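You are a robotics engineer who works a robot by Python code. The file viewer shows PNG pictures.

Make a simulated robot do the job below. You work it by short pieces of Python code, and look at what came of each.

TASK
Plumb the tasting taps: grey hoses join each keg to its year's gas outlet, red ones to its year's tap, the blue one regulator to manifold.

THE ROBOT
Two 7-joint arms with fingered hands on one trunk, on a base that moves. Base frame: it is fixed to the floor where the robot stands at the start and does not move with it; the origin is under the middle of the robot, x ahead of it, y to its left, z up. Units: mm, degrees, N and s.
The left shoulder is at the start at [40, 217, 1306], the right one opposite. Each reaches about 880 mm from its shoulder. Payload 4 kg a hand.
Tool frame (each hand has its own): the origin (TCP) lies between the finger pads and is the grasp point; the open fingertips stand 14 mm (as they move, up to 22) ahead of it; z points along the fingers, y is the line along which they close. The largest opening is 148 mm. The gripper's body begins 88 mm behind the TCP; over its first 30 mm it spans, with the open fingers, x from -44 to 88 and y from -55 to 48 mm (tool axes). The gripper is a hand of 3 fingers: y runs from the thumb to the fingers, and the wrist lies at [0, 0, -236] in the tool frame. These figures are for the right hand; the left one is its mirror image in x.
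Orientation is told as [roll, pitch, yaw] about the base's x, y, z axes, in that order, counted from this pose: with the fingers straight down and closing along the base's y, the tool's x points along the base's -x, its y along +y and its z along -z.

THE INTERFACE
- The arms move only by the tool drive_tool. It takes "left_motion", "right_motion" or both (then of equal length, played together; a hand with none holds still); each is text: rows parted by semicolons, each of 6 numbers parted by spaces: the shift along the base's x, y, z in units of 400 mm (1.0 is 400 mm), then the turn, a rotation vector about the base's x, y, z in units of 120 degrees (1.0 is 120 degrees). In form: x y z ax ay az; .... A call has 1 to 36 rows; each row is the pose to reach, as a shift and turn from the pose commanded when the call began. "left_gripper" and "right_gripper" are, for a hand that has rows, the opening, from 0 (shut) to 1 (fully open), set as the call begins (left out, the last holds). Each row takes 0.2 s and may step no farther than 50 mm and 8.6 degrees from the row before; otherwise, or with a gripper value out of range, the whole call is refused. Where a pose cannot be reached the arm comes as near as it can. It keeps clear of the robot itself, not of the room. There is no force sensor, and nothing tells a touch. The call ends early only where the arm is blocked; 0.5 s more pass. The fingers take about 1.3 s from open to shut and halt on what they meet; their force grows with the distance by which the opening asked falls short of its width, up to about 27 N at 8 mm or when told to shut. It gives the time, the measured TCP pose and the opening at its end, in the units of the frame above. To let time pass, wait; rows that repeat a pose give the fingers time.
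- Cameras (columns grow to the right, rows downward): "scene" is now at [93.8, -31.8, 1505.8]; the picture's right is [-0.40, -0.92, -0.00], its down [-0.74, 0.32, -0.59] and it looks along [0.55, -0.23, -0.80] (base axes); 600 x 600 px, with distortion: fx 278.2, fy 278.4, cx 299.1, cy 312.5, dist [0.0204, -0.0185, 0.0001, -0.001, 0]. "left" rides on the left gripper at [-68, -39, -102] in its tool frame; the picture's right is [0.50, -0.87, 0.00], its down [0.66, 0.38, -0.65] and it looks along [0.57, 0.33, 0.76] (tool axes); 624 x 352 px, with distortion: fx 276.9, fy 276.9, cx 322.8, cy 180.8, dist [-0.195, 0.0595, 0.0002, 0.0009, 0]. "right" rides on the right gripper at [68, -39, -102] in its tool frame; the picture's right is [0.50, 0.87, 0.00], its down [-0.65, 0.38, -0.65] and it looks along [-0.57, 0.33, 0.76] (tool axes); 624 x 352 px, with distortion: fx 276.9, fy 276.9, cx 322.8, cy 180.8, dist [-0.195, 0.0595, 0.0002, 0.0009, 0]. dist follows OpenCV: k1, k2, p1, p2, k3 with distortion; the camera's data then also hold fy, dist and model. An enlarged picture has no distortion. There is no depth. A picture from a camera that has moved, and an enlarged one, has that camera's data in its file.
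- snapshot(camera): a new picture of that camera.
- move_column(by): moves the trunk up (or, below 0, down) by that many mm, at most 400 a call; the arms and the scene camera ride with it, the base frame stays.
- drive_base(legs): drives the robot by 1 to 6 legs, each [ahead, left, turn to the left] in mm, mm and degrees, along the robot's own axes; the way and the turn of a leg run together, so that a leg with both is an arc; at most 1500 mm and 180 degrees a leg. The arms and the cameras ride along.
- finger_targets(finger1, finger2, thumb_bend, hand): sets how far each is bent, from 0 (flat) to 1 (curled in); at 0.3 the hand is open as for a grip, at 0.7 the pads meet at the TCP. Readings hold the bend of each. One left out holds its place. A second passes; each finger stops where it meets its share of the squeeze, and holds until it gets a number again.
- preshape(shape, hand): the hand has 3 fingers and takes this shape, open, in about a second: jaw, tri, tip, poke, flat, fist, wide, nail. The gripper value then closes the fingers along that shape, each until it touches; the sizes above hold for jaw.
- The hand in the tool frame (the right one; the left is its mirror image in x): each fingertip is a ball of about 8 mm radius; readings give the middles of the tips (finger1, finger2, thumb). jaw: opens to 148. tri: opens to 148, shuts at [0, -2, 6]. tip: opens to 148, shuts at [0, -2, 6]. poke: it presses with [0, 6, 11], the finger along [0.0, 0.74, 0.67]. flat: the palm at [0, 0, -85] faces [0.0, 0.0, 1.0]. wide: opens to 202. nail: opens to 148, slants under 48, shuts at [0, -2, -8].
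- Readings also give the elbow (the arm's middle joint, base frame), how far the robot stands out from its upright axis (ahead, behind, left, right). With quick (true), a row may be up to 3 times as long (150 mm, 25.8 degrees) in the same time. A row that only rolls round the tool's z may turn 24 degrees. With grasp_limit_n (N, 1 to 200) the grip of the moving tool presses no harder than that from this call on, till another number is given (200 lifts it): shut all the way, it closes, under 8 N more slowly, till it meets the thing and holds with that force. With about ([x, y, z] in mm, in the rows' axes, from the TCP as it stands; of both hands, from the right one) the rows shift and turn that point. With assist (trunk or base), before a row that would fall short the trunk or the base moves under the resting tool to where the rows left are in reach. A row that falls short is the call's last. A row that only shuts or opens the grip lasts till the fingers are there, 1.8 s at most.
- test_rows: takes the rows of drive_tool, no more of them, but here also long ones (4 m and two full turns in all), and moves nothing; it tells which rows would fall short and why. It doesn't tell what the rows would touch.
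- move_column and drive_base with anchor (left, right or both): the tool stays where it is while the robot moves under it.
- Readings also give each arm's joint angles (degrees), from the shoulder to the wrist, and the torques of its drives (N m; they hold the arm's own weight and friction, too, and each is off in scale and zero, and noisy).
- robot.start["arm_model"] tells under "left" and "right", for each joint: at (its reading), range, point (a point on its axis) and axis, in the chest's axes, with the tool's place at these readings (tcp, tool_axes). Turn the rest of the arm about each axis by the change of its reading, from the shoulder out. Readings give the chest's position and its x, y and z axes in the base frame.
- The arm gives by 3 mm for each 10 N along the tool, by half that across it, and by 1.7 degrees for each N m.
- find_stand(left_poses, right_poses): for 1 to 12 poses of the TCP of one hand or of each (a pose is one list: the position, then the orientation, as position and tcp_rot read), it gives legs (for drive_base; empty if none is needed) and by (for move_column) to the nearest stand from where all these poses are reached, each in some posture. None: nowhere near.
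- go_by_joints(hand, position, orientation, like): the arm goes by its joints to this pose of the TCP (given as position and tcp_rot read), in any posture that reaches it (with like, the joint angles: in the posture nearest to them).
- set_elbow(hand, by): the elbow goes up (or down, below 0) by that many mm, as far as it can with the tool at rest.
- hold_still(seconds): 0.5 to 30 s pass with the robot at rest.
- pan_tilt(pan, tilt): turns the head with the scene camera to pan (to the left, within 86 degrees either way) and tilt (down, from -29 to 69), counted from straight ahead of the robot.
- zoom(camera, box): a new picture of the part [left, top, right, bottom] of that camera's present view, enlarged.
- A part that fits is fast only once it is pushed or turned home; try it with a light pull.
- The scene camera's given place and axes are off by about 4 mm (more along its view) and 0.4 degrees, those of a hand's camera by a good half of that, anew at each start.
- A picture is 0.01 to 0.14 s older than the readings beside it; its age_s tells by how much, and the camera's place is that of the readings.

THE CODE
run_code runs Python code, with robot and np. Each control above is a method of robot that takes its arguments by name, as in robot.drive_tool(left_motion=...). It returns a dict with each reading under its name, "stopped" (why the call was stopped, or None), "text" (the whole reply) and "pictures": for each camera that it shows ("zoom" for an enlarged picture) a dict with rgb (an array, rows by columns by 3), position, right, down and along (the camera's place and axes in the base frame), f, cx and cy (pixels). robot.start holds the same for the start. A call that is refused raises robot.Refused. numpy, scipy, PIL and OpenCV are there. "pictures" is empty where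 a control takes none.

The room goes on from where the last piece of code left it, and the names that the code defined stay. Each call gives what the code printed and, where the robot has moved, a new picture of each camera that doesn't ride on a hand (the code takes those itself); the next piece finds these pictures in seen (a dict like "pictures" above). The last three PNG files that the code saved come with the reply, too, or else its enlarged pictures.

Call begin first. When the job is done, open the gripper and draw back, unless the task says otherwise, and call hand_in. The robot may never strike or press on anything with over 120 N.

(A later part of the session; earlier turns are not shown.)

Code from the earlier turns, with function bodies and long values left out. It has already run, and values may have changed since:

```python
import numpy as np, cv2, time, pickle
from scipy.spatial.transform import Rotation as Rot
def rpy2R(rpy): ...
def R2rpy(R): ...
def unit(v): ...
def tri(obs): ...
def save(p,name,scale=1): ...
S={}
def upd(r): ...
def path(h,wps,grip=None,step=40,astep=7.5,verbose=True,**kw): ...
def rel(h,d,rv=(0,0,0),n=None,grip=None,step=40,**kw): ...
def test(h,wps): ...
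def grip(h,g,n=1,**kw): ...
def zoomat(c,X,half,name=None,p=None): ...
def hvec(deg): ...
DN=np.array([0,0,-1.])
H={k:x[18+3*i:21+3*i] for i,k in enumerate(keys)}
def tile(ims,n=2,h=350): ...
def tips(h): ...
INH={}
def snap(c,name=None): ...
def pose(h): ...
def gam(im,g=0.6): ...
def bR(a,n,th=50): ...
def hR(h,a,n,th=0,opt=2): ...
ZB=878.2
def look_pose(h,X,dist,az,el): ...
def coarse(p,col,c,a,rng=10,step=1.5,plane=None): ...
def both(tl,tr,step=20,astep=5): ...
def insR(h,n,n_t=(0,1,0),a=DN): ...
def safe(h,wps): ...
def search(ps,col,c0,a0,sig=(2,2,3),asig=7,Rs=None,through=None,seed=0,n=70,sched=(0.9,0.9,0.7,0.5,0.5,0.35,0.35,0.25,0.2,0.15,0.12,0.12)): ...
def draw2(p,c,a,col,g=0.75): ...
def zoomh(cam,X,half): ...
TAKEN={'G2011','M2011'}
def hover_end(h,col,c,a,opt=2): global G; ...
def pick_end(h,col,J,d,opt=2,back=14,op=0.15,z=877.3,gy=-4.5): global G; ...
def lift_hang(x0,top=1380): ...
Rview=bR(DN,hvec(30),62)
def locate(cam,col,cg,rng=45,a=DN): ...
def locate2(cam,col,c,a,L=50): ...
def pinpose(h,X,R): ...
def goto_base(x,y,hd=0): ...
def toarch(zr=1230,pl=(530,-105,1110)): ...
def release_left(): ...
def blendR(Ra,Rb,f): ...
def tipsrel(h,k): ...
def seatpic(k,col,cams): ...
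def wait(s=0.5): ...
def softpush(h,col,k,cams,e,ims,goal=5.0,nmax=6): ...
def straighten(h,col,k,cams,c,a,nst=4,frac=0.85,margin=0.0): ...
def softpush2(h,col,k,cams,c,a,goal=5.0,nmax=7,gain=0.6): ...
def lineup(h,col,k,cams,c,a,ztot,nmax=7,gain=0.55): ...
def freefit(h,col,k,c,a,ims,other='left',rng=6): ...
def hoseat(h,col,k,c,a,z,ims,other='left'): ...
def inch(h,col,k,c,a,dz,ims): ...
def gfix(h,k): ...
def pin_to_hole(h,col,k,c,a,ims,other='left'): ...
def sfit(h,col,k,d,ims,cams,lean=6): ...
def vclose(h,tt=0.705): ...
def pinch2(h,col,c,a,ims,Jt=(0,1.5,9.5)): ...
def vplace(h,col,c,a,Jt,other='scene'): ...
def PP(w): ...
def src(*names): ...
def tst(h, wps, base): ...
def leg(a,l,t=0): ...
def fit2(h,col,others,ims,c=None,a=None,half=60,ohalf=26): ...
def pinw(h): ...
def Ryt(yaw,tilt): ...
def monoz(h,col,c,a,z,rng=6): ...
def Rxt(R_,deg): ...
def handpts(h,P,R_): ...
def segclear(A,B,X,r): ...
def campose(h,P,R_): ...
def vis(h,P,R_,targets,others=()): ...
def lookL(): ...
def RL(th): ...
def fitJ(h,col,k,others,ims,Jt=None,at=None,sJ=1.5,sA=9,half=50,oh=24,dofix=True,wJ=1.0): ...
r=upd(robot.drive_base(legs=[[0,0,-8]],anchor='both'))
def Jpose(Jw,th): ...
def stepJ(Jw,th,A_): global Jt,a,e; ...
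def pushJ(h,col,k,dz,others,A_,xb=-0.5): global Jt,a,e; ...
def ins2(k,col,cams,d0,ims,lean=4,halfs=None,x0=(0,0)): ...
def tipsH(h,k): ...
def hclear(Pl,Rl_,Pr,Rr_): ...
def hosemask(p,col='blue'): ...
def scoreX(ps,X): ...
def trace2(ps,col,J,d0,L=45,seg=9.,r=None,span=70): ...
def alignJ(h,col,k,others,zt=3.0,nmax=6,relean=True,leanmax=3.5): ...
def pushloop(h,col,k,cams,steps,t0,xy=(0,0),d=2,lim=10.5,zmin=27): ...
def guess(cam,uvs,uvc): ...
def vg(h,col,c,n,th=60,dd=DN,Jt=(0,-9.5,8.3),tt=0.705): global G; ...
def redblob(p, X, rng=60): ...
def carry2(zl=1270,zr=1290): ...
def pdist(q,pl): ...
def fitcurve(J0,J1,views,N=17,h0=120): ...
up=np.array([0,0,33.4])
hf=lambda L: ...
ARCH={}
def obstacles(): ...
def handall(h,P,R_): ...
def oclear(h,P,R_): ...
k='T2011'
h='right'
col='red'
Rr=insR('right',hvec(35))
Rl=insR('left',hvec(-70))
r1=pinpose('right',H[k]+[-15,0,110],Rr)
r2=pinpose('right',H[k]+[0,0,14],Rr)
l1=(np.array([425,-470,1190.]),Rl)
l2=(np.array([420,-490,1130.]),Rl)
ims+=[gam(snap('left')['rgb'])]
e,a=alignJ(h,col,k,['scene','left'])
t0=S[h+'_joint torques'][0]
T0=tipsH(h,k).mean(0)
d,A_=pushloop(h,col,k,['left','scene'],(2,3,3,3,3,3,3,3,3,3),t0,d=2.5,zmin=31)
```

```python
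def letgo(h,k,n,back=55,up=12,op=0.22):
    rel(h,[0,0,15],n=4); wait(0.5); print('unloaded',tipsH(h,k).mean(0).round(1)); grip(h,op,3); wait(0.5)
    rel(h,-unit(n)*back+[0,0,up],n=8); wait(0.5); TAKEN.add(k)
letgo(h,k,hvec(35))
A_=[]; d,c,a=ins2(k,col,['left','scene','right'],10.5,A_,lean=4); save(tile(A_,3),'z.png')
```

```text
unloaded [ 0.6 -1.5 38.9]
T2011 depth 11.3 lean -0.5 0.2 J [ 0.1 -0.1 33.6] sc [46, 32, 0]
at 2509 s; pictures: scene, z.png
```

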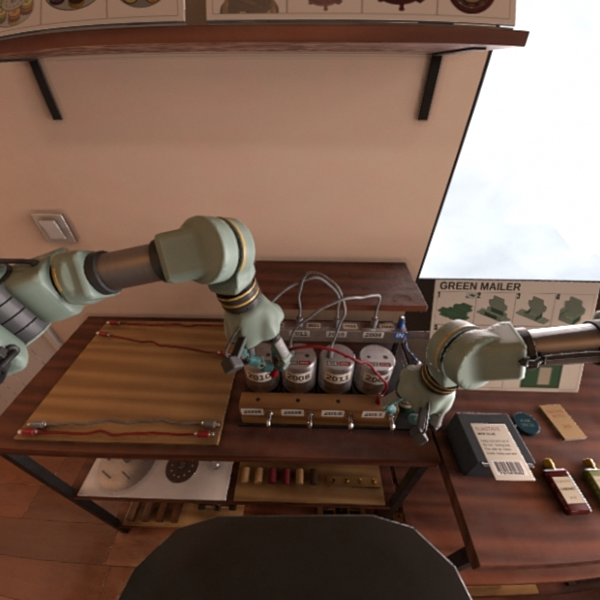

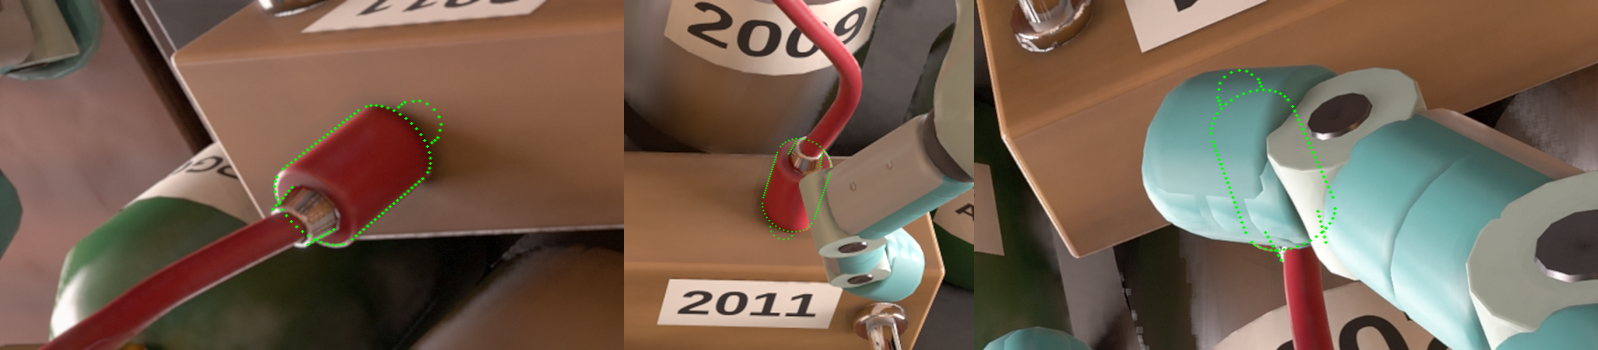

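```python
k='W2011'; h='left'
P,R_=look_pose('right',H[k]+[0,0,20],360,72,18); print(P,R2rpy(R_))
Pr,Rr_=pose('right'); wp=[(Pr+[-10,-40,70],Rr_),(P,R_)]; safe('right',wp); path('right',wp,step=18,grip=0.7)
Rl=bR(DN,hvec(-20),66); l1=(np.array([440,-570,1130.]),blendR(pose('left')[1],Rl,0.6)); l2=pinpose('left',H[k]+[-35,0,25],Rl); print(oclear('left',*l1),oclear('left',*l2))
safe('left',[l1,l2,pinpose('left',H[k]+[0,0,-15],Rl)]); path('left',[l1,l2],step=10,astep=3); wait(1)
ims=[]; e,a=fitJ(h,col,k,['scene','right'],ims,sJ=3,sA=10,wJ=0.5); ims+=[gam(snap('right')['rgb'])]; save(tile(ims,2),'z.png')
```

```text
[ 465.76 -860.86 1093.44] [ 16.85 -26.66  37.98]
right at [ 464.8 -862.5 1092.6] rpy [ 17.1 -26.9  37.8] err [-0.96 -1.64 -0.84] 0.3 gap 100.7
58.429163290420604 15.803873196904679
left at [ 491.5 -648.  1088.3] rpy [  24.4   -0.1 -109.9] err [-1.19 -0.09 -0.1 ] 0.4 gap 4.4
pin [-50.5  -1.8  27.5] lean [-7.4 -1. ] J [-44.7  -1.1  72. ] Jt [-1.2 -4.8  5.8] at [-0.06 -0.51  0.86] [2, 4, 0] tq 15.81 [ -7.8   7.6   6.7   7.2   4.9   6.5  -0.2 -11.    7.1]
at 2520 s; pictures: scene, z.png
```

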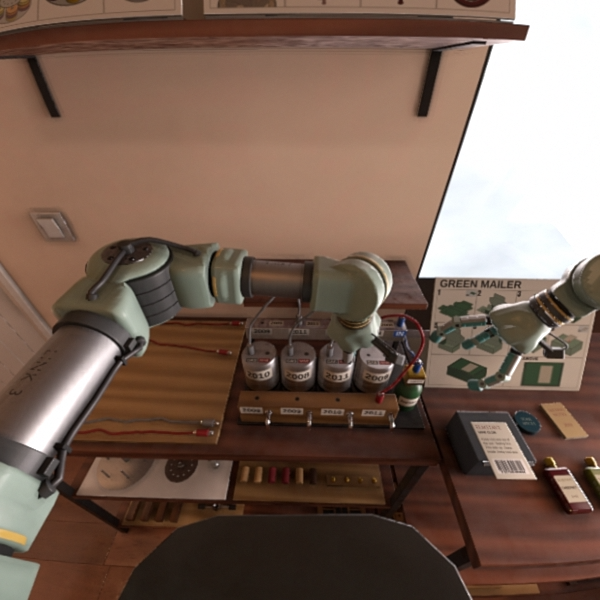

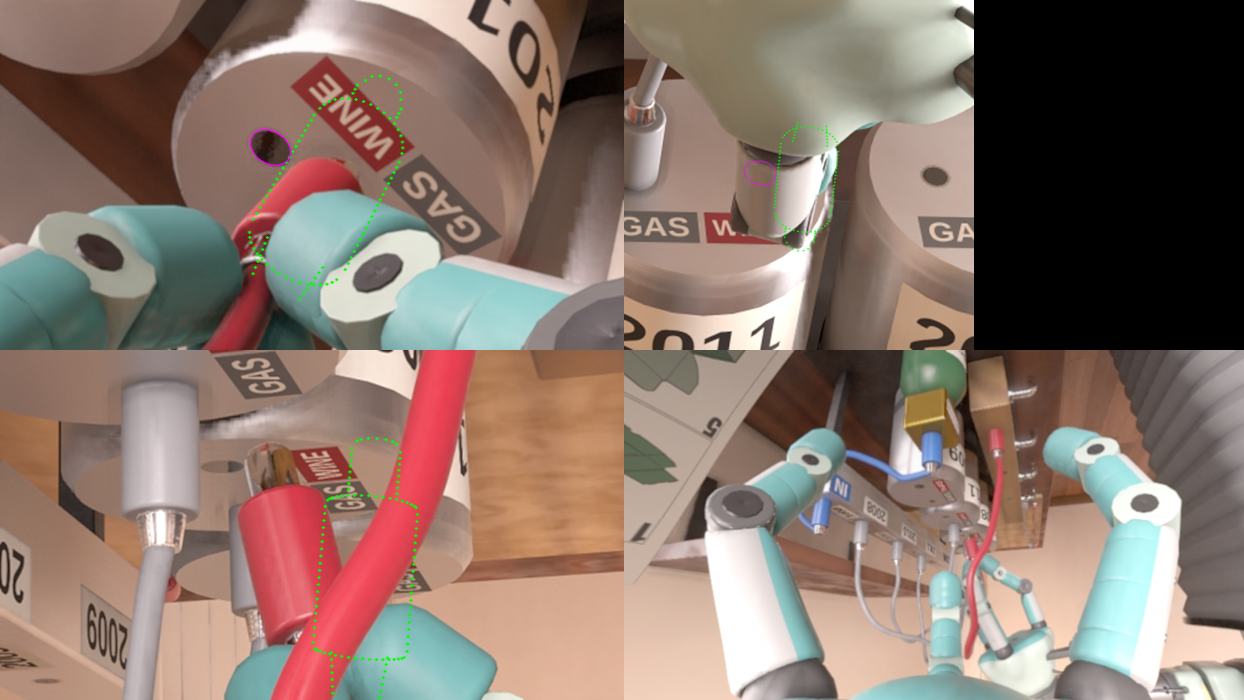

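```python
rel(h,[14,0,-4],n=4); wait(0.7)
e,a=fitJ(h,col,k,['right'],ims,Jt=(0.5,-2,12),at=(0.2,-0.25,0.95),sJ=2,sA=6,wJ=0.7); save(tile(ims,2),'z.png')
```

```text
pin [-14.9   6.3  22.9] lean [14.8 10. ] J [-26.4  -1.5  65.6] Jt [-0.4 -2.2 11.4] at [ 0.25 -0.23  0.94] [27, 49] tq 15.97 [ -7.8   7.6   6.7   7.2   4.9   6.5  -0.2 -11.    7.1]
at 2524 s; pictures: scene, z.png
```

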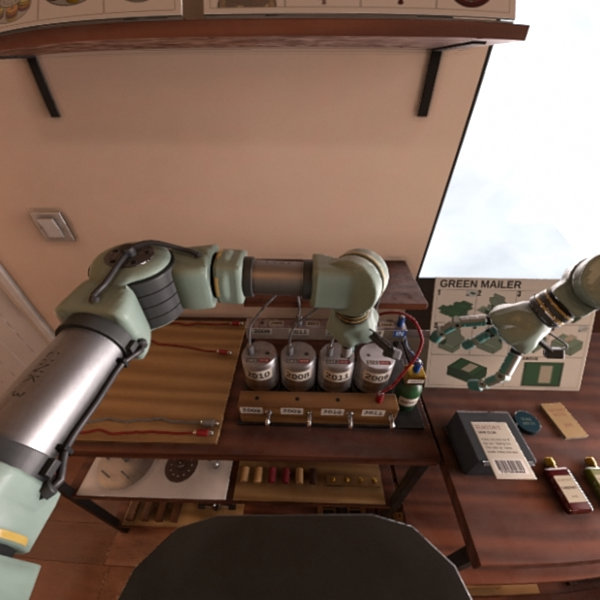

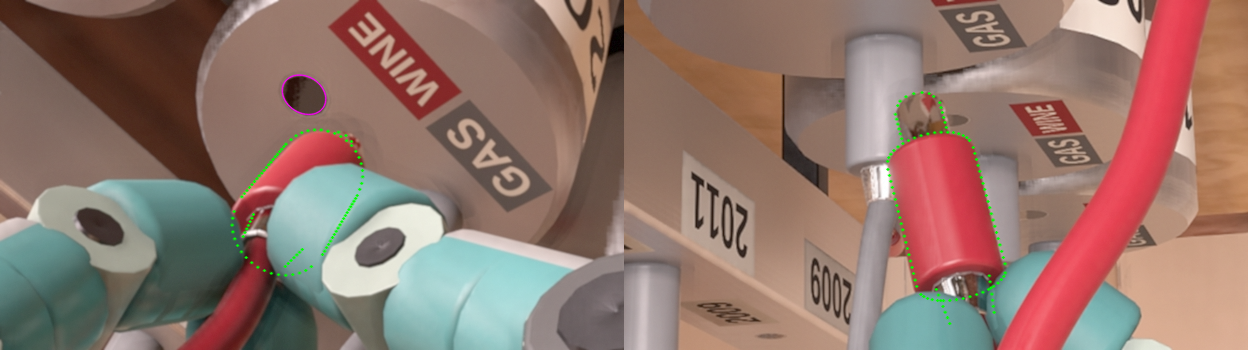

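```python
P,R_=pose(h); Jt=INH[h][0]-20.7*INH[h][1]
for f in (0,0.3,0.5,0.7,1):
    Rn=Rot.from_rotvec(np.cross(a,DN)*f).as_matrix()@R_; print(f,[round(oclear(h,H[k]+[0,0,z]-Rn@Jt,Rn)) for z in (48,40,32)])
Rn=Rot.from_rotvec(np.cross(a,DN)*0.5).as_matrix()@R_; l=pinpose(h,H[k]+[-2,0,7],Rn); safe(h,[l]); path(h,[l],step=5,astep=2,verbose=False); wait(0.7)
def centreJ(h,col,k,others,zt=2.5,nmax=5,tol=0.9):
    for i in range(nmax):
        e,a=fitJ(h,col,k,others,ims,sJ=2,sA=4,wJ=0.5); d=np.array([0,0,zt])-e+np.r_[-a[:2]*zt,0]
        if np.hypot(d[0],d[1])<tol and abs(d[2])<1.6: break
        if i<nmax-1: rel(h,d*0.8,n=3); wait(0.7)
    return e,a
e,a=centreJ(h,col,k,['right']); save(tile(ims,2),'z.png')
```

```text
0 [-1, 0, 0]
0.3 [-6, -6, -7]
0.5 [-13, -13, -11]
0.7 [-19, -20, -18]
1 [-29, -30, -28]
pin [0.6 1.6 6.1] lean [6.9 6.5] J [-4.8 -3.5 50.4] Jt [-0.1 -1.7 11.7] at [ 0.27 -0.25  0.93] [26, 45] tq 17.28 [ -7.8   7.6   6.7   7.2   4.9   6.5  -0.2 -11.    7.1]
pin [-1.4 -0.6  4.2] lean [7.1 6.2] J [-6.9 -5.5 48.5] Jt [-0.5 -2.2 11.2] at [ 0.26 -0.24  0.93] [26, 44] tq 17.21 [ -7.8   7.6   6.7   7.2   4.9   6.5  -0.2 -11.    7.1]
pin [-1.   0.6  3. ] lean [7.2 6.7] J [-6.6 -4.7 47.2] Jt [-0.5 -2.1 11.2] at [ 0.27 -0.24  0.93] [26, 43] tq 16.94 [ -7.8   7.6   6.7   7.2   4.9   6.5  -0.2 -11.    7.1]
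pin [-0.1  0.4  1.2] lean [6.8 6.9] J [-5.5 -5.  45.4] Jt [-0.1 -1.9 11.8] at [ 0.27 -0.25  0.93] [26, 42] tq 16.94 [ -7.8   7.6   6.7   7.2   4.9   6.5  -0.2 -11.    7.1]
at 2546 s; pictures: scene, z.png
```

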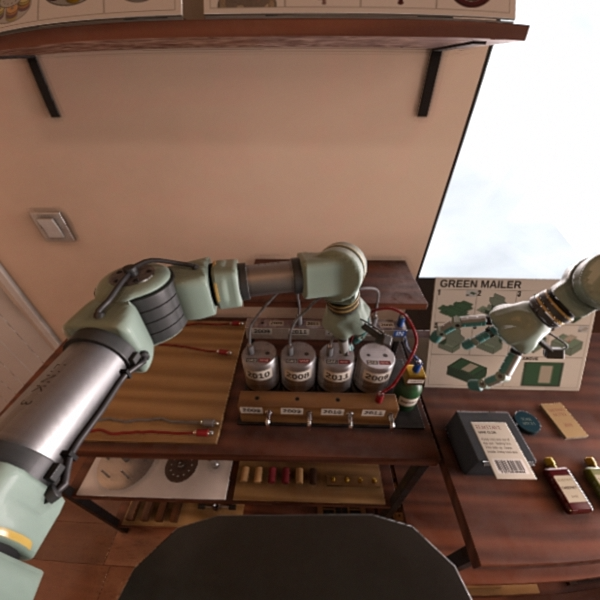

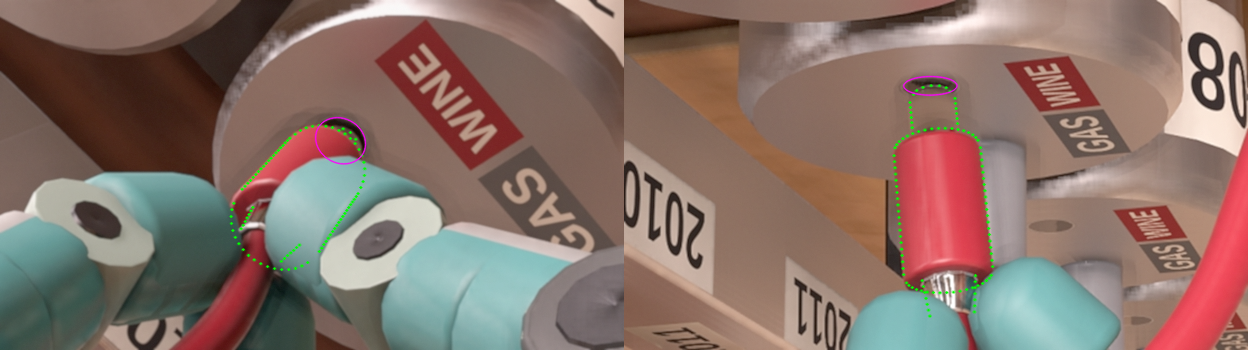

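```python
def enter(h,col,k,e,a,cams,zmin=30):
    t0=S[h+'_joint torques'][0]; T0=tipsH(h,k).mean(0); J=e-44.9*a; off=T0[:2]-J[:2]; print('tips-J',off.round(1))
    s=e[2]+3.0; rel(h,np.r_[-e[:2]*0.7,0]+a*s,n=4); wait(0.5)
    for i in range(2):
        m=tipsH(h,k).mean(0); dv=(off*0.6-m[:2])*(0.55 if i==0 else 0.9); rel(h,[dv[0],dv[1],-1.2],n=3); wait(0.4)
    print('dtq %.1f'%(t0-S[h+'_joint torques'][0]))
    return t0,off
t0,off=enter(h,col,k,e,a,['right'])
d,A_=pushloop(h,col,k,['left','right'],(1,3,3),t0,xy=off*0.5,d=3,zmin=31); save(tile(A_,2),'z.png')
```

```text
tips-J [0.7 0.4]
dtq 1.1
 tips [-2.3  0.3 46.5] dtq 1.1 [ -7.6   7.1   6.4   8.    0.5   5.6   0.1 -11.9   2.1] W2011 depth 2.4 lean 3.3 4.3 J [-2.1 -3.  42.3] sc [28, 36]
 tips [ 1.8 -0.4 44.8] dtq 1.1 [-8.6  8.3  7.3  7.8  2.8  4.8 -0.2 -8.5  3.4] W2011 depth 4.7 lean -1.7 4.8 J [ 1.6 -3.4 40. ] sc [30, 33]
 tips [ 0.1  0.7 42.7] dtq 3.6 [ -8.    9.3   7.6   7.3   1.2   5.3  -0.1 -10.3   6.5] W2011 depth 5.7 lean -3.4 4.3 J [ 2.4 -3.  39. ] sc [26, 33]
at 2560 s; pictures: scene, z.png
```

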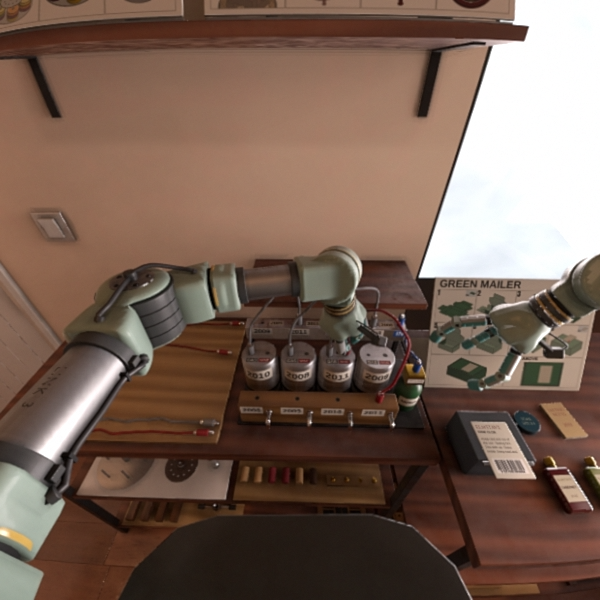

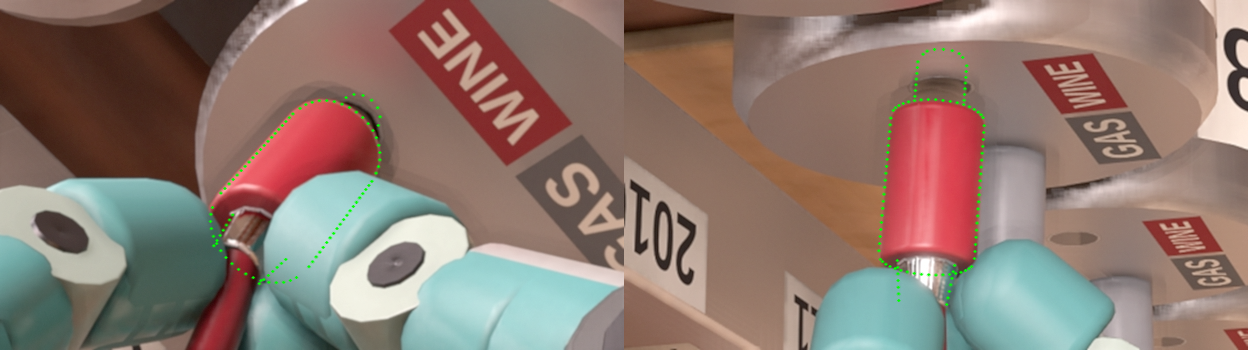

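```python
d,A_=pushloop(h,col,k,['left','right'],(2,3,3,3,3,3,3),t0,xy=(-1,1.8),d=d,zmin=30.5); save(tile(A_,2),'z.png')
```

```text
tips [ 0.9 -0.1 42.7] dtq 4.0 [-9.2 10.2  7.6  6.2  2.6  5.5 -0.5 -8.5  5.5] W2011 depth 6.2 lean -4.7 3.4 J [ 3.3 -2.4 38.5] sc [25, 33]
 tips [-1.1  1.5 39.9] dtq 4.9 [-9.2 10.2  7.6  6.2  2.6  5.5 -0.4 -9.4  6. ] W2011 depth 10.3 lean 2.1 3.3 J [-1.2 -2.4 34.5] sc [27, 31]
 tips [-1.4  2.4 35.9] dtq 3.8 [-9.1  9.7  7.4  6.8  3.2  5.8 -0.1 -6.2  8.1] W2011 depth 11.0 lean 1.5 4.5 J [-0.8 -2.4 33.8] sc [26, 38]
 tips [-0.6  3.  35.6] dtq 5.7 [-8.1  9.   5.5  7.4  2.8  5.4 -0.2 -7.4  4.2] W2011 depth 11.6 lean 2.2 1.2 J [-1.3 -0.8 33.2] sc [27, 38]
 tips [-1.2  2.4 31.9] dtq 5.6 [-8.1 10.1  7.   5.6  5.7  6.2  0.2 -8.8  9.8] W2011 depth 11.6 lean -0.2 2.7 J [ 0.2 -1.4 33.2] sc [21, 35]
 tips [-0.4  2.3 33.3] dtq 8.7 [-9.3  8.3  5.4  5.2  4.9  5.  -0.4 -8.5  3.5] W2011 depth 11.2 lean 2.3 8.7 J [-1.3 -4.9 33.3] sc [18, 38]
at 2571 s; pictures: scene, z.png
```

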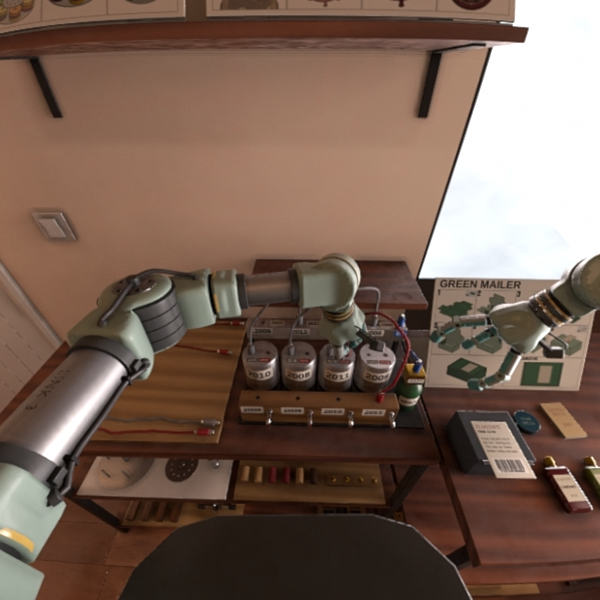

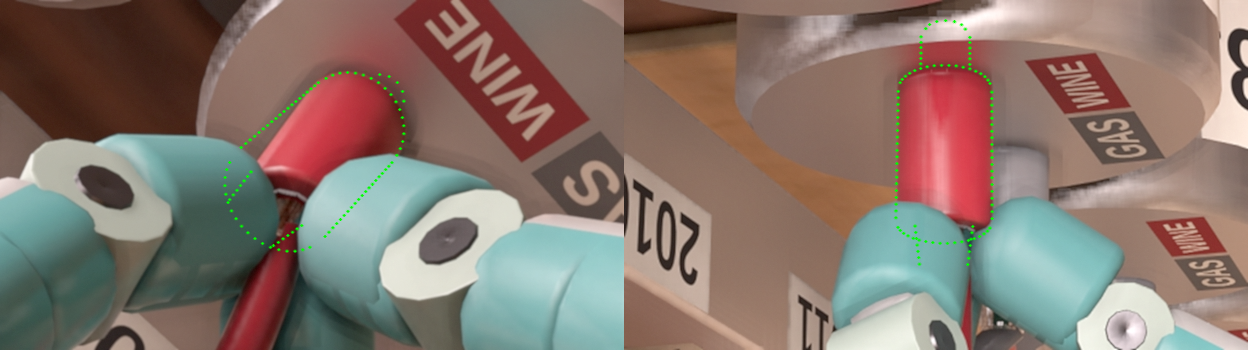

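```python
letgo(h,k,hvec(-15),back=70,up=25,op=0.2)
P,R_=pose(h); path(h,[(P+[-40,60,70],R_),(np.array([430,-330,1200.]),rpy2R([10,0,-90]))],step=20,grip=0.4); wait(2)
A_=[]; d,c,a=ins2(k,col,['right','scene'],10.5,A_,lean=4); ins2('G2011','grey',['scene'],10.5,A_,lean=3)
A_.append(gam(zoomat('scene',np.array([530,-640,1080.]),90)['rgb'],0.7)); save(tile(A_,2,h=420),'z.png')
```

```text
unloaded [-3.1  1.7 36. ]
left at [ 429.2 -329.6 1201. ] rpy [  9.9   0.2 -89.9] err [-0.8  0.4  1. ] 0.2 gap 59.2
W2011 depth 11.0 lean 2.4 1.7 J [-1.8 -0.8 33.9] sc [49, 47]
G2011 depth 10.7 lean 0.0 -2.0 J [-0.3  1.4 34.2] sc [34]
at 2585 s; pictures: scene, z.png
```

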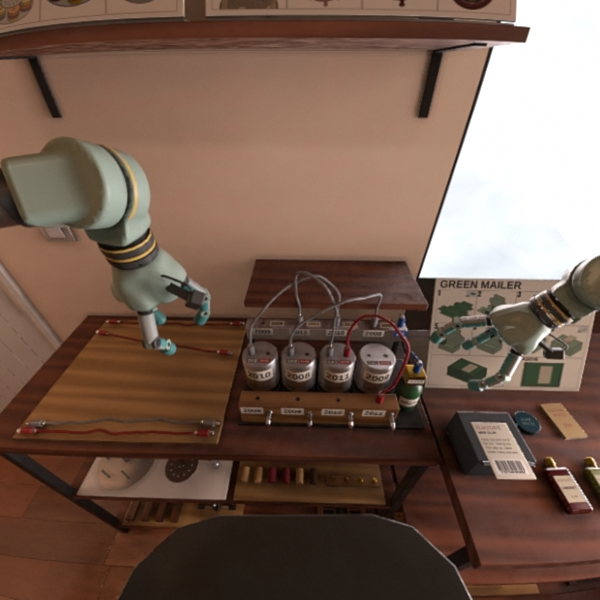

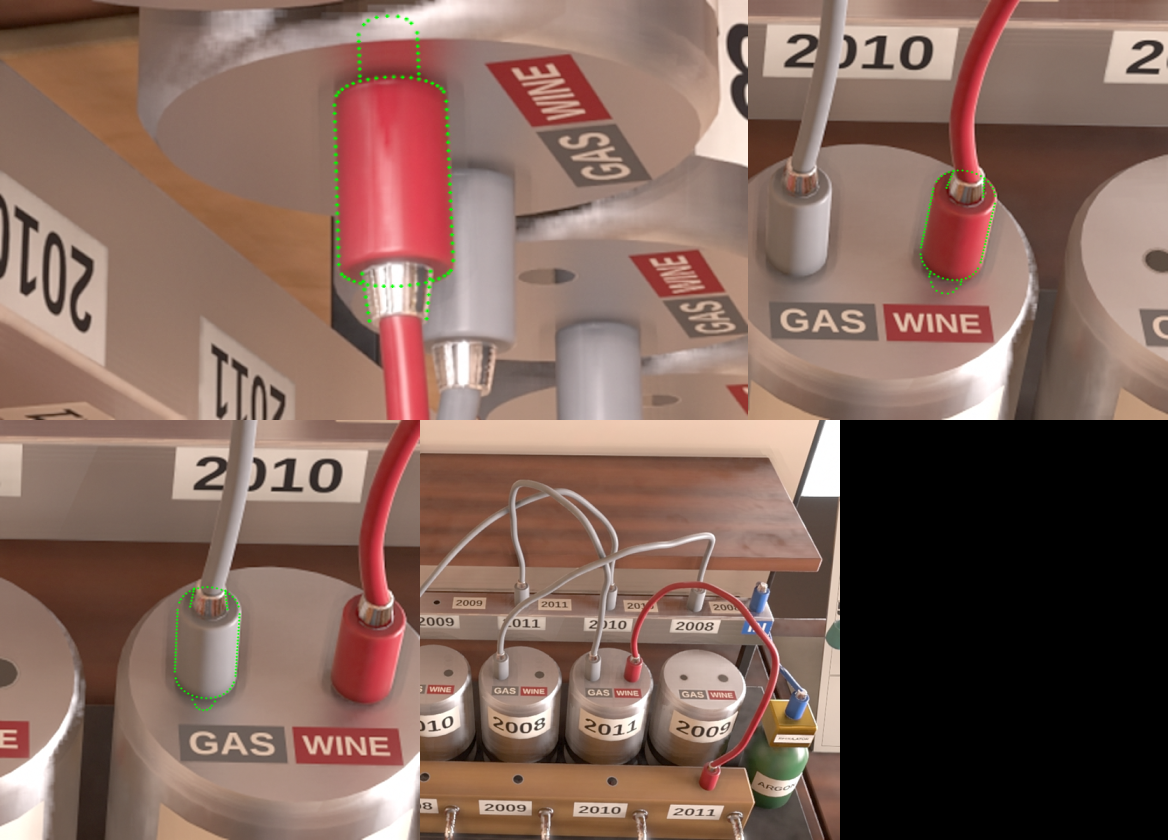

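```python
ARCH['r2011']=np.array([H['W2011']+up,[535,-655,1090],[530,-690,1125],[505,-740,1120],[480,-775,1080],[465,-765,1025],[458,-735,1000],H['T2011']+up])
Pr,Rr_=pose('right'); path('right',[(Pr+[-30,0,120],Rr_)],step=25,grip=0.4)
bx,by,_=S['robot x, y, heading']; path('right',[(np.array([bx+400,by-246,1250.]),Rview)],step=25)
goto_base(40,-60,0); wait(0.5)
Z2=zoomat('scene',np.array([740,100,880.]),40)
c1,a1,sc=search([Z2],'red',np.array([740,104,ZB]),unit([0.2,1,0]),sig=(4,4,0.5),asig=8); print(c1,a1,sc)
G=np.array([0,-4.5,6.]); R_=hR('left',a1,DN,opt=2); P=c1-a1*38
print(test('left',[(P+[0,0,130],R_),(P+[0,0,5],R_)])[:300]); print(S['trunk travel left (down, up)'])
save(draw2(Z2,c1,a1,'red'),'z.png')
```

```text
right at [ 434.3 -860.6 1210.2] rpy [ 17.1 -27.   38.1] err [-0.77  1.19 -1.03] 0.3 gap 57.5
right at [ 377.9 -779.9 1254. ] rpy [ 27.9   0.2 -59.9] err [1.1 0.4 4. ] 0.2 gap 60.0
base [36.6, -60.0, 0.5] None
[739.93 104.19 878.18] [0.2  0.98 0.02] [55.6]
left hand would fall short: row 1, 2 (row 1: the arm is stretched; short by 13.0 mm and 1.0 degrees; no clear posture reaches the last pose from here; it does with the base 100.0 mm ahead and 0.0 to the left; it does with the tool turned by [-6.0, -29.0, 0.0] degrees about the base axes; with assist
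[-465.0, 40.0]
at 2594 s; pictures: scene, z.png
```

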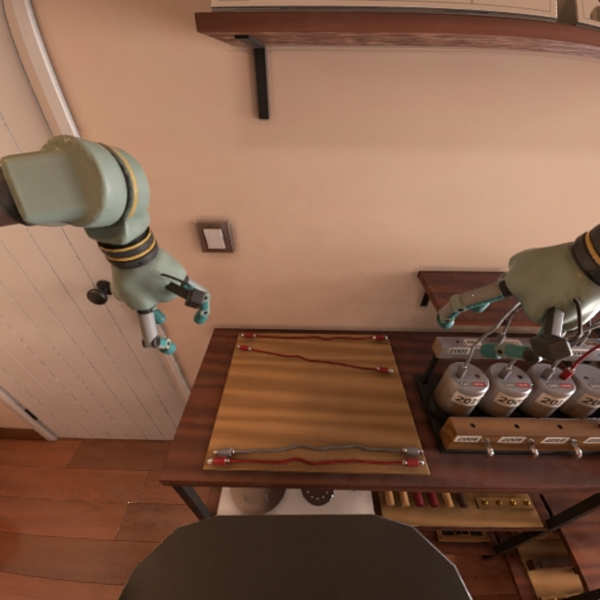

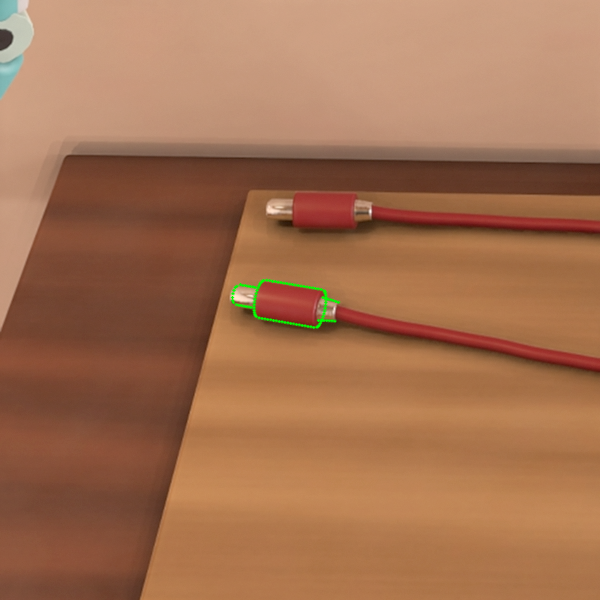

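```python
Pf=np.array([794,60,884.]); Rf_=hR('left',np.array([0,1.,0]),DN,opt=2)
for hd in (-25,-35,-45):
  for dz in (0,100,180):
    o=[]
    for X,RR in ((P+[0,0,5],R_),(Pf,Rf_)):
        t=tst('left',[(X+[0,0,110+dz],RR),(X+[0,0,dz-3],RR)],(40,-70,hd)); o.append('OK' if t.startswith('every') else t[28:100])
    print(hd,dz,o)
r=upd(robot.pan_tilt(pan=-85,tilt=35)); save(r['pictures']['scene']['rgb'],'z.png'); r=upd(robot.pan_tilt(pan=0,tilt=40))
```

```text
-25 0 ['OK', 'row 2 (row 2: the arm is stretched; short by 10.0 mm and 0.0 degrees; th']
-25 100 ['OK', 'OK']
-25 180 ['OK', 'OK']
-35 0 ['OK', 'OK']
-35 100 ['OK', 'OK']
-35 180 ['OK', 'OK']
-45 0 ['OK', 'OK']
-45 100 ['OK', 'OK']
-45 180 ['OK', 'OK']
Traceback (most recent call last):
  File "code362", line 8, in <module>
    r=upd(robot.pan_tilt(pan=-85,tilt=35)); save(r['pictures']['scene']['rgb'],'z.png'); r=upd(robot.pan_tilt(pan=0,tilt=40))
                                                 ~~~~~~~~~~~~~^^^^^^^^^
KeyError: 'scene'
at 2596 s; pictures: scene
```

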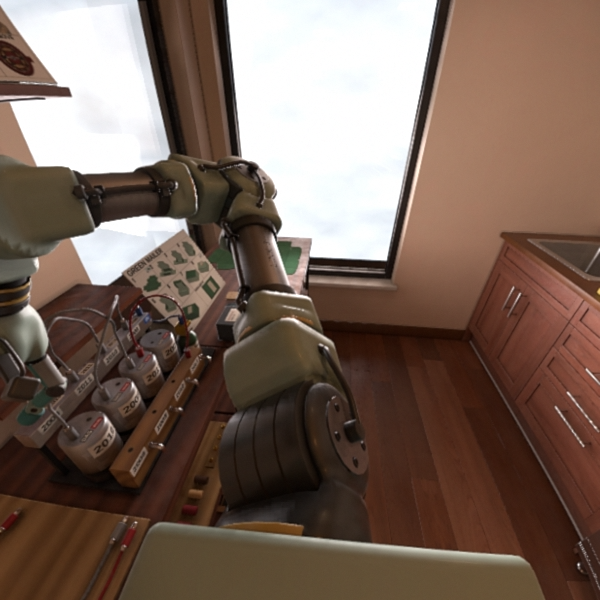

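```python
r=upd(robot.pan_tilt(pan=25,tilt=40)); goto_base(28,-70,-28)
c,a,J,d,im=hover_end('left','red',c1,a1); save(im,'z.png')
```

```text
base [32.7, -68.1, -27.8] None
left at [736.1  65.1 922. ] rpy [   0.3    1.  -101.7] err [-0.52 -0.87 -3.53] 0.3 gap 61.9
plug [739.63 102.01 878.04] [0.18 0.98 0.  ] 58.4 J [735.84  81.66 877.95] d [-0.21 -0.97 -0.09] score 0.87
at 2605 s; pictures: scene, z.png
```

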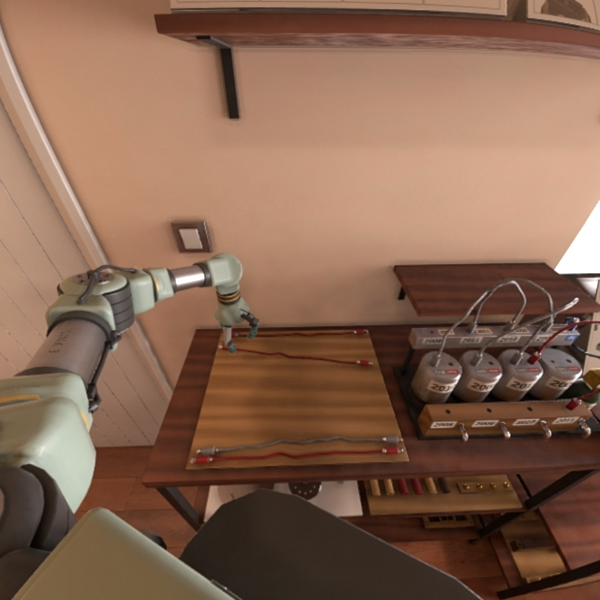

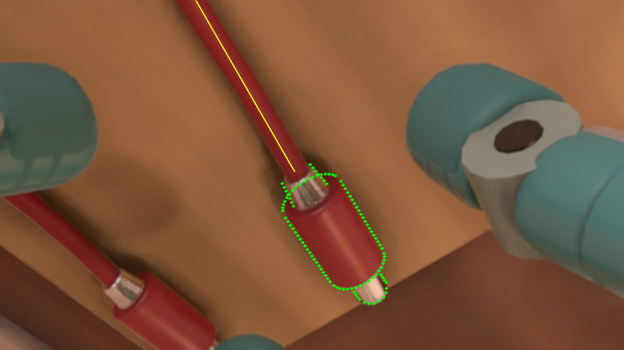

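```python
ims=pick_end('left','red',J,d,back=13); save(tile(ims,3),'z.png')
P,R_=pose('left'); Rv_=rpy2R([0,0,-90]); wp=[(np.array([660,45,960.]),blendR(R_,Rv_,0.5)),(np.array([590,30,985.]),Rv_)]; safe('left',wp); path('left',wp,step=14); print(tips('left').ravel())
```

```text
left at [734.7  67.5 898.6] rpy [  -0.1    0.  -102.5] err [-2.78 -0.55  1.3 ] 0.2 gap 24.9
[-0.55 -0.23 15.68]
[-2.05 -0.98  0.49] [878.22 878.02 878.55]
[-2.   7.2  4.9  6.2  1.3  4.6 -0.5 -8.7  7.1] 0.2
[-2.   7.2  4.9  6.2  1.3  4.6 -0.5 -8.7  7.1] 0.2
left at [590.7  29.6 981.3] rpy [ -0.1   0.  -90.3] err [ 0.7 -0.4 -3.7] 0.3 gap 0.2
[ 1.2  7.1  3.5  6.2  1.3  4.6 -0.3 -7.5  6. ]
at 2618 s; pictures: scene, z.png
```

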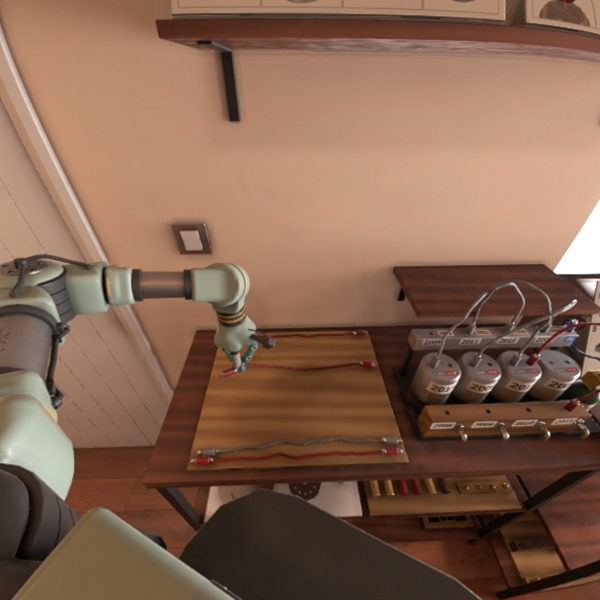

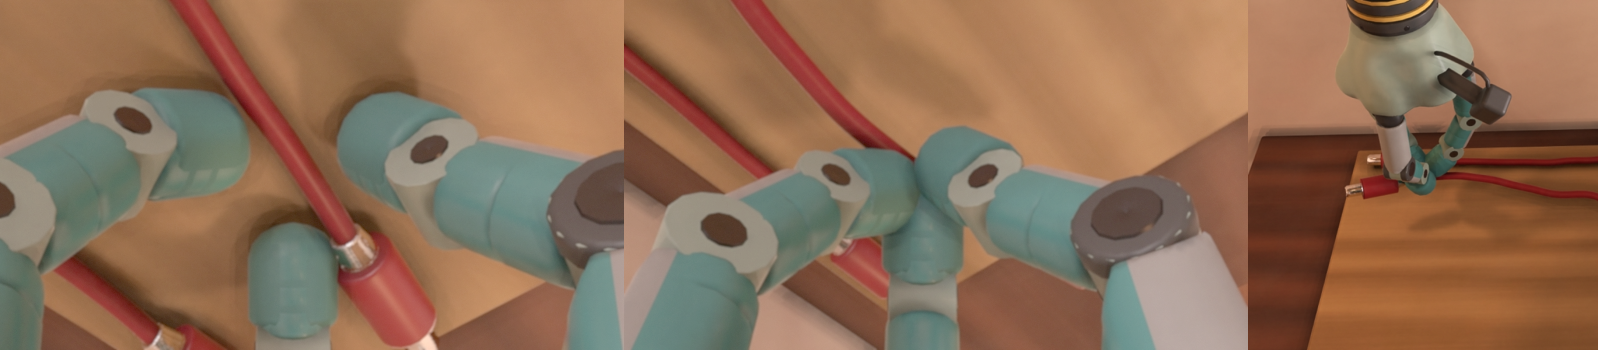

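```python
def goto_base(x,y,hd=0,**kw):
    bx,by,bh=S['robot x, y, heading']; t=np.radians(bh); dx,dy=x-bx,y-by
    r=upd(robot.drive_base(legs=[[float(dx*np.cos(t)+dy*np.sin(t)),float(-dx*np.sin(t)+dy*np.cos(t)),float(hd-bh)]],**kw)); print('base',S['robot x, y, heading'],r.get('stopped'))
goto_base(12,-90,0,anchor='left'); upd(robot.pan_tilt(pan=0,tilt=40)); print(pose('left')[0],pose('right')[0],S['trunk travel left (down, up)'])
def hang_and_find(col,x0=570):
    lift_hang(x0); print(tips('left').ravel())
    wp=[(np.array([430,-310,1130.]),Rview)]; safe('right',wp); path('right',wp,grip=0.4,step=25); wait(10)
    c,a,im,s=locate('right',col,np.array([545,-160,1014.]),50)
    c,a,pts,im=locate2('right',col,c,a); save(tile(im,2,h=400),'z.png'); return c,a,pts
c,a,pts=hang_and_find('red')
```

```text
base [17.4, -95.8, 0.3] None
[590.3  32.9 982.6] [ 417.6 -342.7 1254.4] [-470.0, 36.0]
left at [ 501.   -87.5 1376.9] rpy [  49.7   -6.4 -108.3] err [ 1.   2.5 -3.1] 0.2 gap 0.2
[ 2.   7.   2.9  6.2  1.3  4.6 -0.2 -5.6  6.3]
right at [ 429.2 -309.1 1130.2] rpy [ 28.2   0.  -59.8] err [-0.8  0.9  0.2] 0.3 gap 60.1
located [ 558.44 -181.94 1030.72] [-0.01  0.02 -1.  ] [53.4, 37.0] t 0.0 11.047690391540527
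plug [ 549.49 -186.77 1035.  ] [ 0.01 -0.01 -1.  ] [47.1, 45.9] trace 1.98 [[-0.2, 0.3, 20.7], [-0.3, -0.4, 29.7], [-0.4, -1.0, 38.6], [-0.5, -0.9, 47.6], [0.2, -0.8, 56.6], [0.9, -0.7, 65.6], [2.4, -0.5, 74.5]]
at 2649 s; pictures: scene, z.png
```

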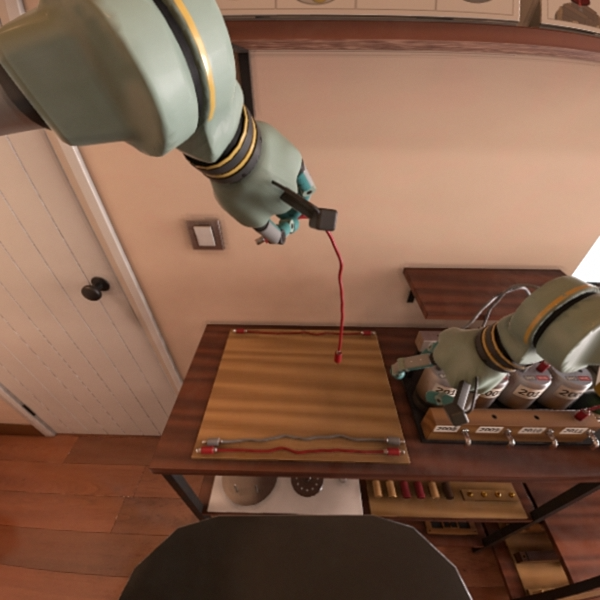

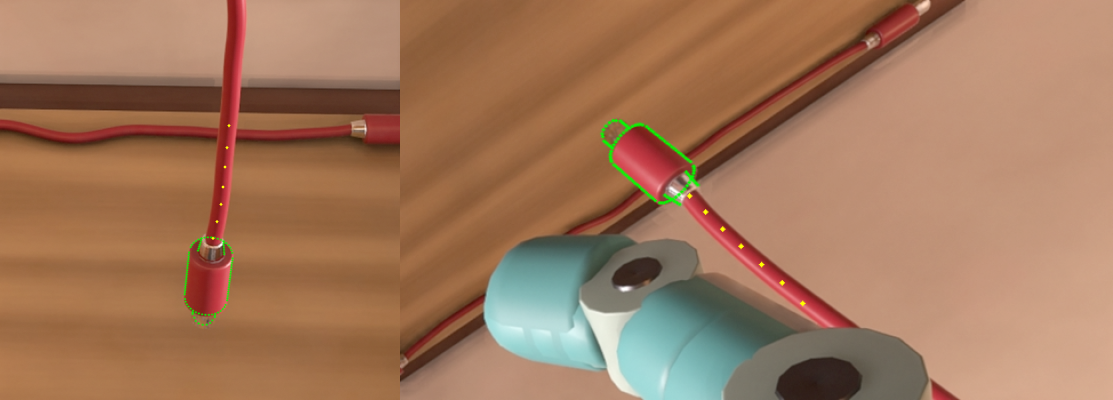

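```python
def steady(cam,col,c,tmax=5):
    for i in range(tmax):
        wait(8); cs_=[]
        for j in range(3):
            Zs=zoomat('scene',c,22); V=zoomh(cam,c,45); c1=coarse(Zs,col,c,DN,14,2.0); c1,a1,sc=search([Zs,V],col,c1,DN,sig=(4,4,4),asig=4); cs_.append(c1); 
            if j<2: wait(0.5)
        cs_=np.array(cs_); sp=np.ptp(cs_,axis=0); c=cs_.mean(0); print('steady',c.round(1),sp.round(1),sc)
        if sp.max()<2.5: break
    return c
c=steady('right','red',np.array([554,-184,1033.]))
ims=vg('right','red',c,hvec(35),th=58); save(tile(ims,3),'z.png')
```

```text
steady [ 552.3 -183.9 1035.4] [0.8 0.4 0.5] [49.5, 44.0]
mono [ 550.89 -182.78 1035.32] atz [ 550.83 -182.79 1035.36] [51.9] J tool [ 3.07 16.22 24.04]
right at [ 553.7 -178.8 1071.7] rpy [ 32.3   0.3 -54.8] err [-0.13  1.89  3.57] 0.5 gap 60.1
mono [ 552.74 -182.96 1035.13] atz [ 552.48 -182.94 1035.36] [51.7] J tool [ -1.44 -10.21  11.  ]
mono [ 553.7  -183.68 1036.43] atz [ 554.88 -183.75 1035.36] [52.8] J tool [-0.16 -9.62  9.96]
mono [ 553.81 -183.64 1035.17] atz [ 553.6  -183.63 1035.36] [54.0] J tool [ 0.29 -9.69  6.99]
[  6.6   2.3   6.   -6.8   3.8   5.7   0.1 -28.    5. ]
[  7.1   5.7   6.6  -5.5   6.1   5.7  -0.7 -12.1   7.7]
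plug [ 565.61 -175.84 1037.92] [ 0.47  0.13 -0.87] [26.9] tool (array([-0.29, -7.31, 29.97]), array([-0.16, -0.08,  0.98]))
at 2675 s; pictures: scene, z.png
```

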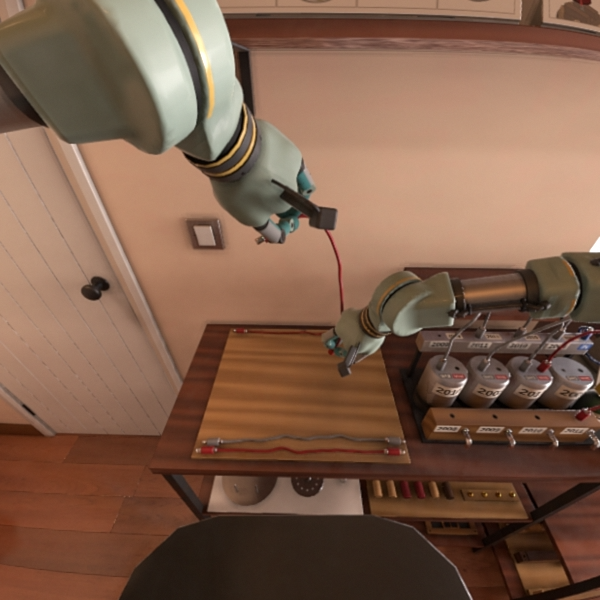

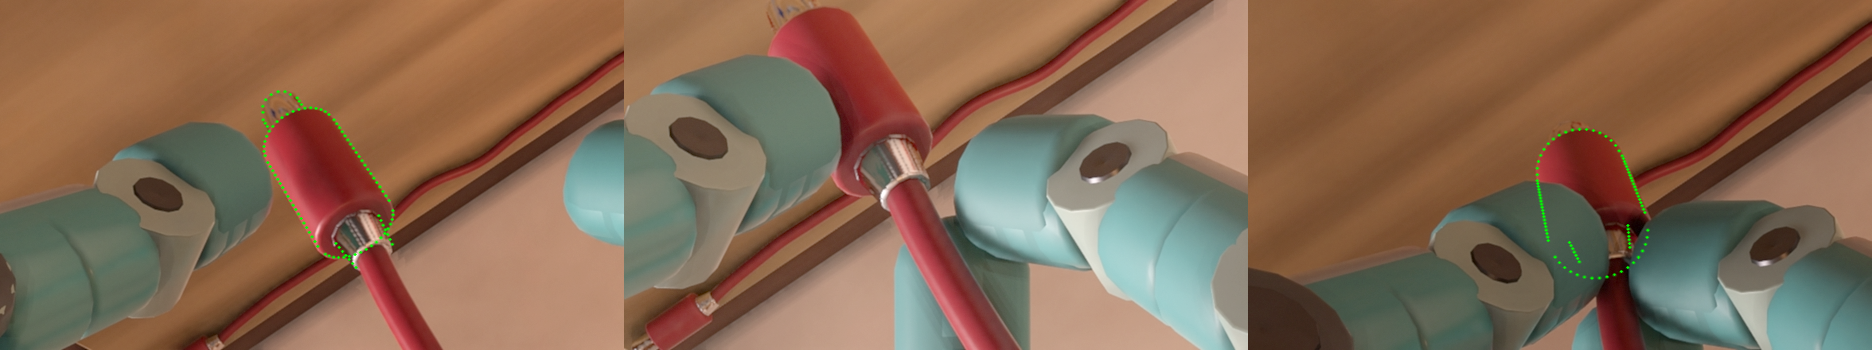

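```python
toarch(); release_left(); rel('right',[45,0,70],n=10)
P_,R_=look_pose('left',np.array([465,-160,1050.]),260,-75,38); safe('left',[(P_,R_)]); path('left',[(P_,R_)],step=18); wait(10)
print(pose('right')[0],tips('right').ravel())
s=snap('scene'); l=snap('left')
save(tile([s['rgb'],gam(l['rgb'])]),'a.png')
```

```text
left at [ 510.1  -75.9 1284.1] err [-1.44 -3.51 -1.6 ] 0.2 q [ 122.   20.  -92.  110.  122. -101.  124.] elbow [ 356.  223. 1480.]
right at [ 531.9 -222.  1140.1] err [ 0.32 -0.76 -0.33] 0.3 q [ 112.   46. -111.  117.  106.  -59.   37.] elbow [ 316. -552. 1395.]
left at [ 530.7 -104.3 1111.4] err [0.7 0.7 1.4] 0.6 q [ 101.   10.  -97.   84.  133. -103.  105.] elbow [ 416.  158. 1365.]
right at [ 497.7 -268.6 1231.8] err [-2.3  1.4  1.8] 0.3 q [ 120.   53. -103.  110.  139.  -78.    7.] elbow [ 273. -584. 1416.]
left at [ 431.1  -20.5 1130.1] rpy [  27.9    0.1 -124.6] err [ 1.1 -0.5  0.1] 0.4 gap 73.4
left at [ 435.6  -53.7 1124.3] rpy [  5.6   9.6 135.6] err [-1.4   1.78 -1.25] 0.2 gap 73.4
[ 543.5 -269.9 1301.3] [  7.8   6.6   6.4  -8.1   6.1   6.9   0.4 -11.2   7.5]
at 2719 s; pictures: scene, a.png
```

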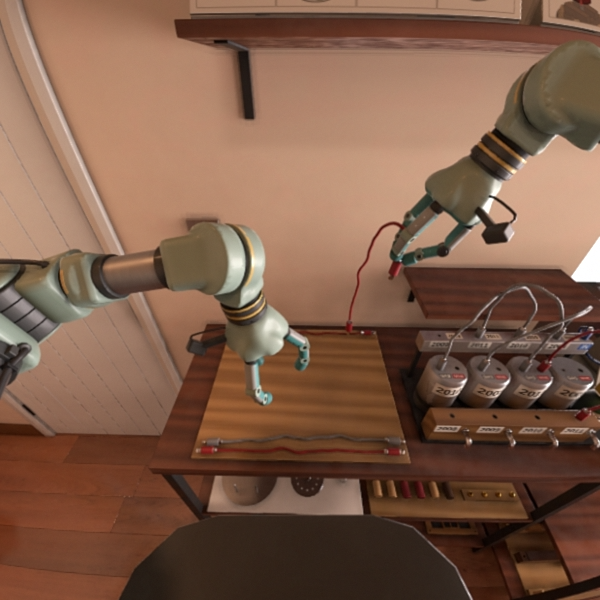

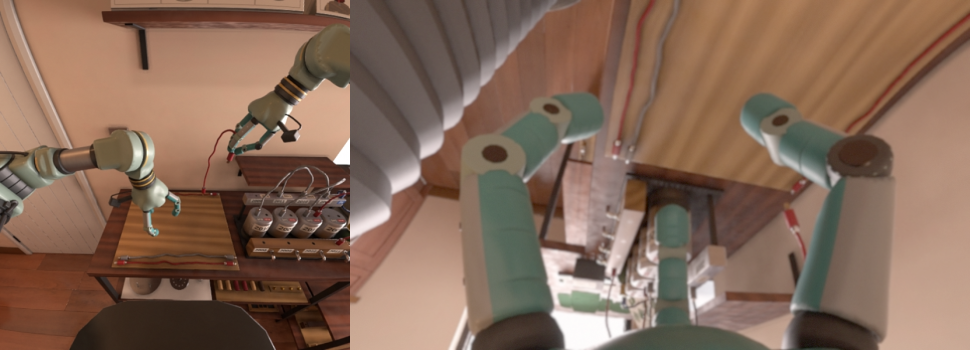

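```python
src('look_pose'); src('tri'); print(l['rgb'].shape)
X=tri([(s,(349,327)),(l,(440,218))]) if True else None
print(X)
```

```text
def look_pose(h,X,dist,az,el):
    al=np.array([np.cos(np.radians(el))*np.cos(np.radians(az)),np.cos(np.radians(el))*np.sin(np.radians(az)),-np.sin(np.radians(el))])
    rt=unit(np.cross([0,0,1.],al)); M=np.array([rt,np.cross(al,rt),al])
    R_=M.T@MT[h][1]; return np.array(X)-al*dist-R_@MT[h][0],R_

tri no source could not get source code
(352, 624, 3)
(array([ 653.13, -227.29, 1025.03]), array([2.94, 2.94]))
at 2719 s; pictures: none, as the robot has not moved
```

```python
X=np.array([653,-227,1025.])
Zs=zoomat('scene',X,60); V=zoomh('left',X,90)
save(tile([Zs['rgb'],gam(V['rgb'])]),'a.png')
print(Zs['position'],V['position'],V['along'])
```

```text
[ 130.36  -99.14 1521.63] [ 411.21   40.54 1209.85] [ 0.2  -0.76 -0.62]
at 2719 s; pictures: a.png
```

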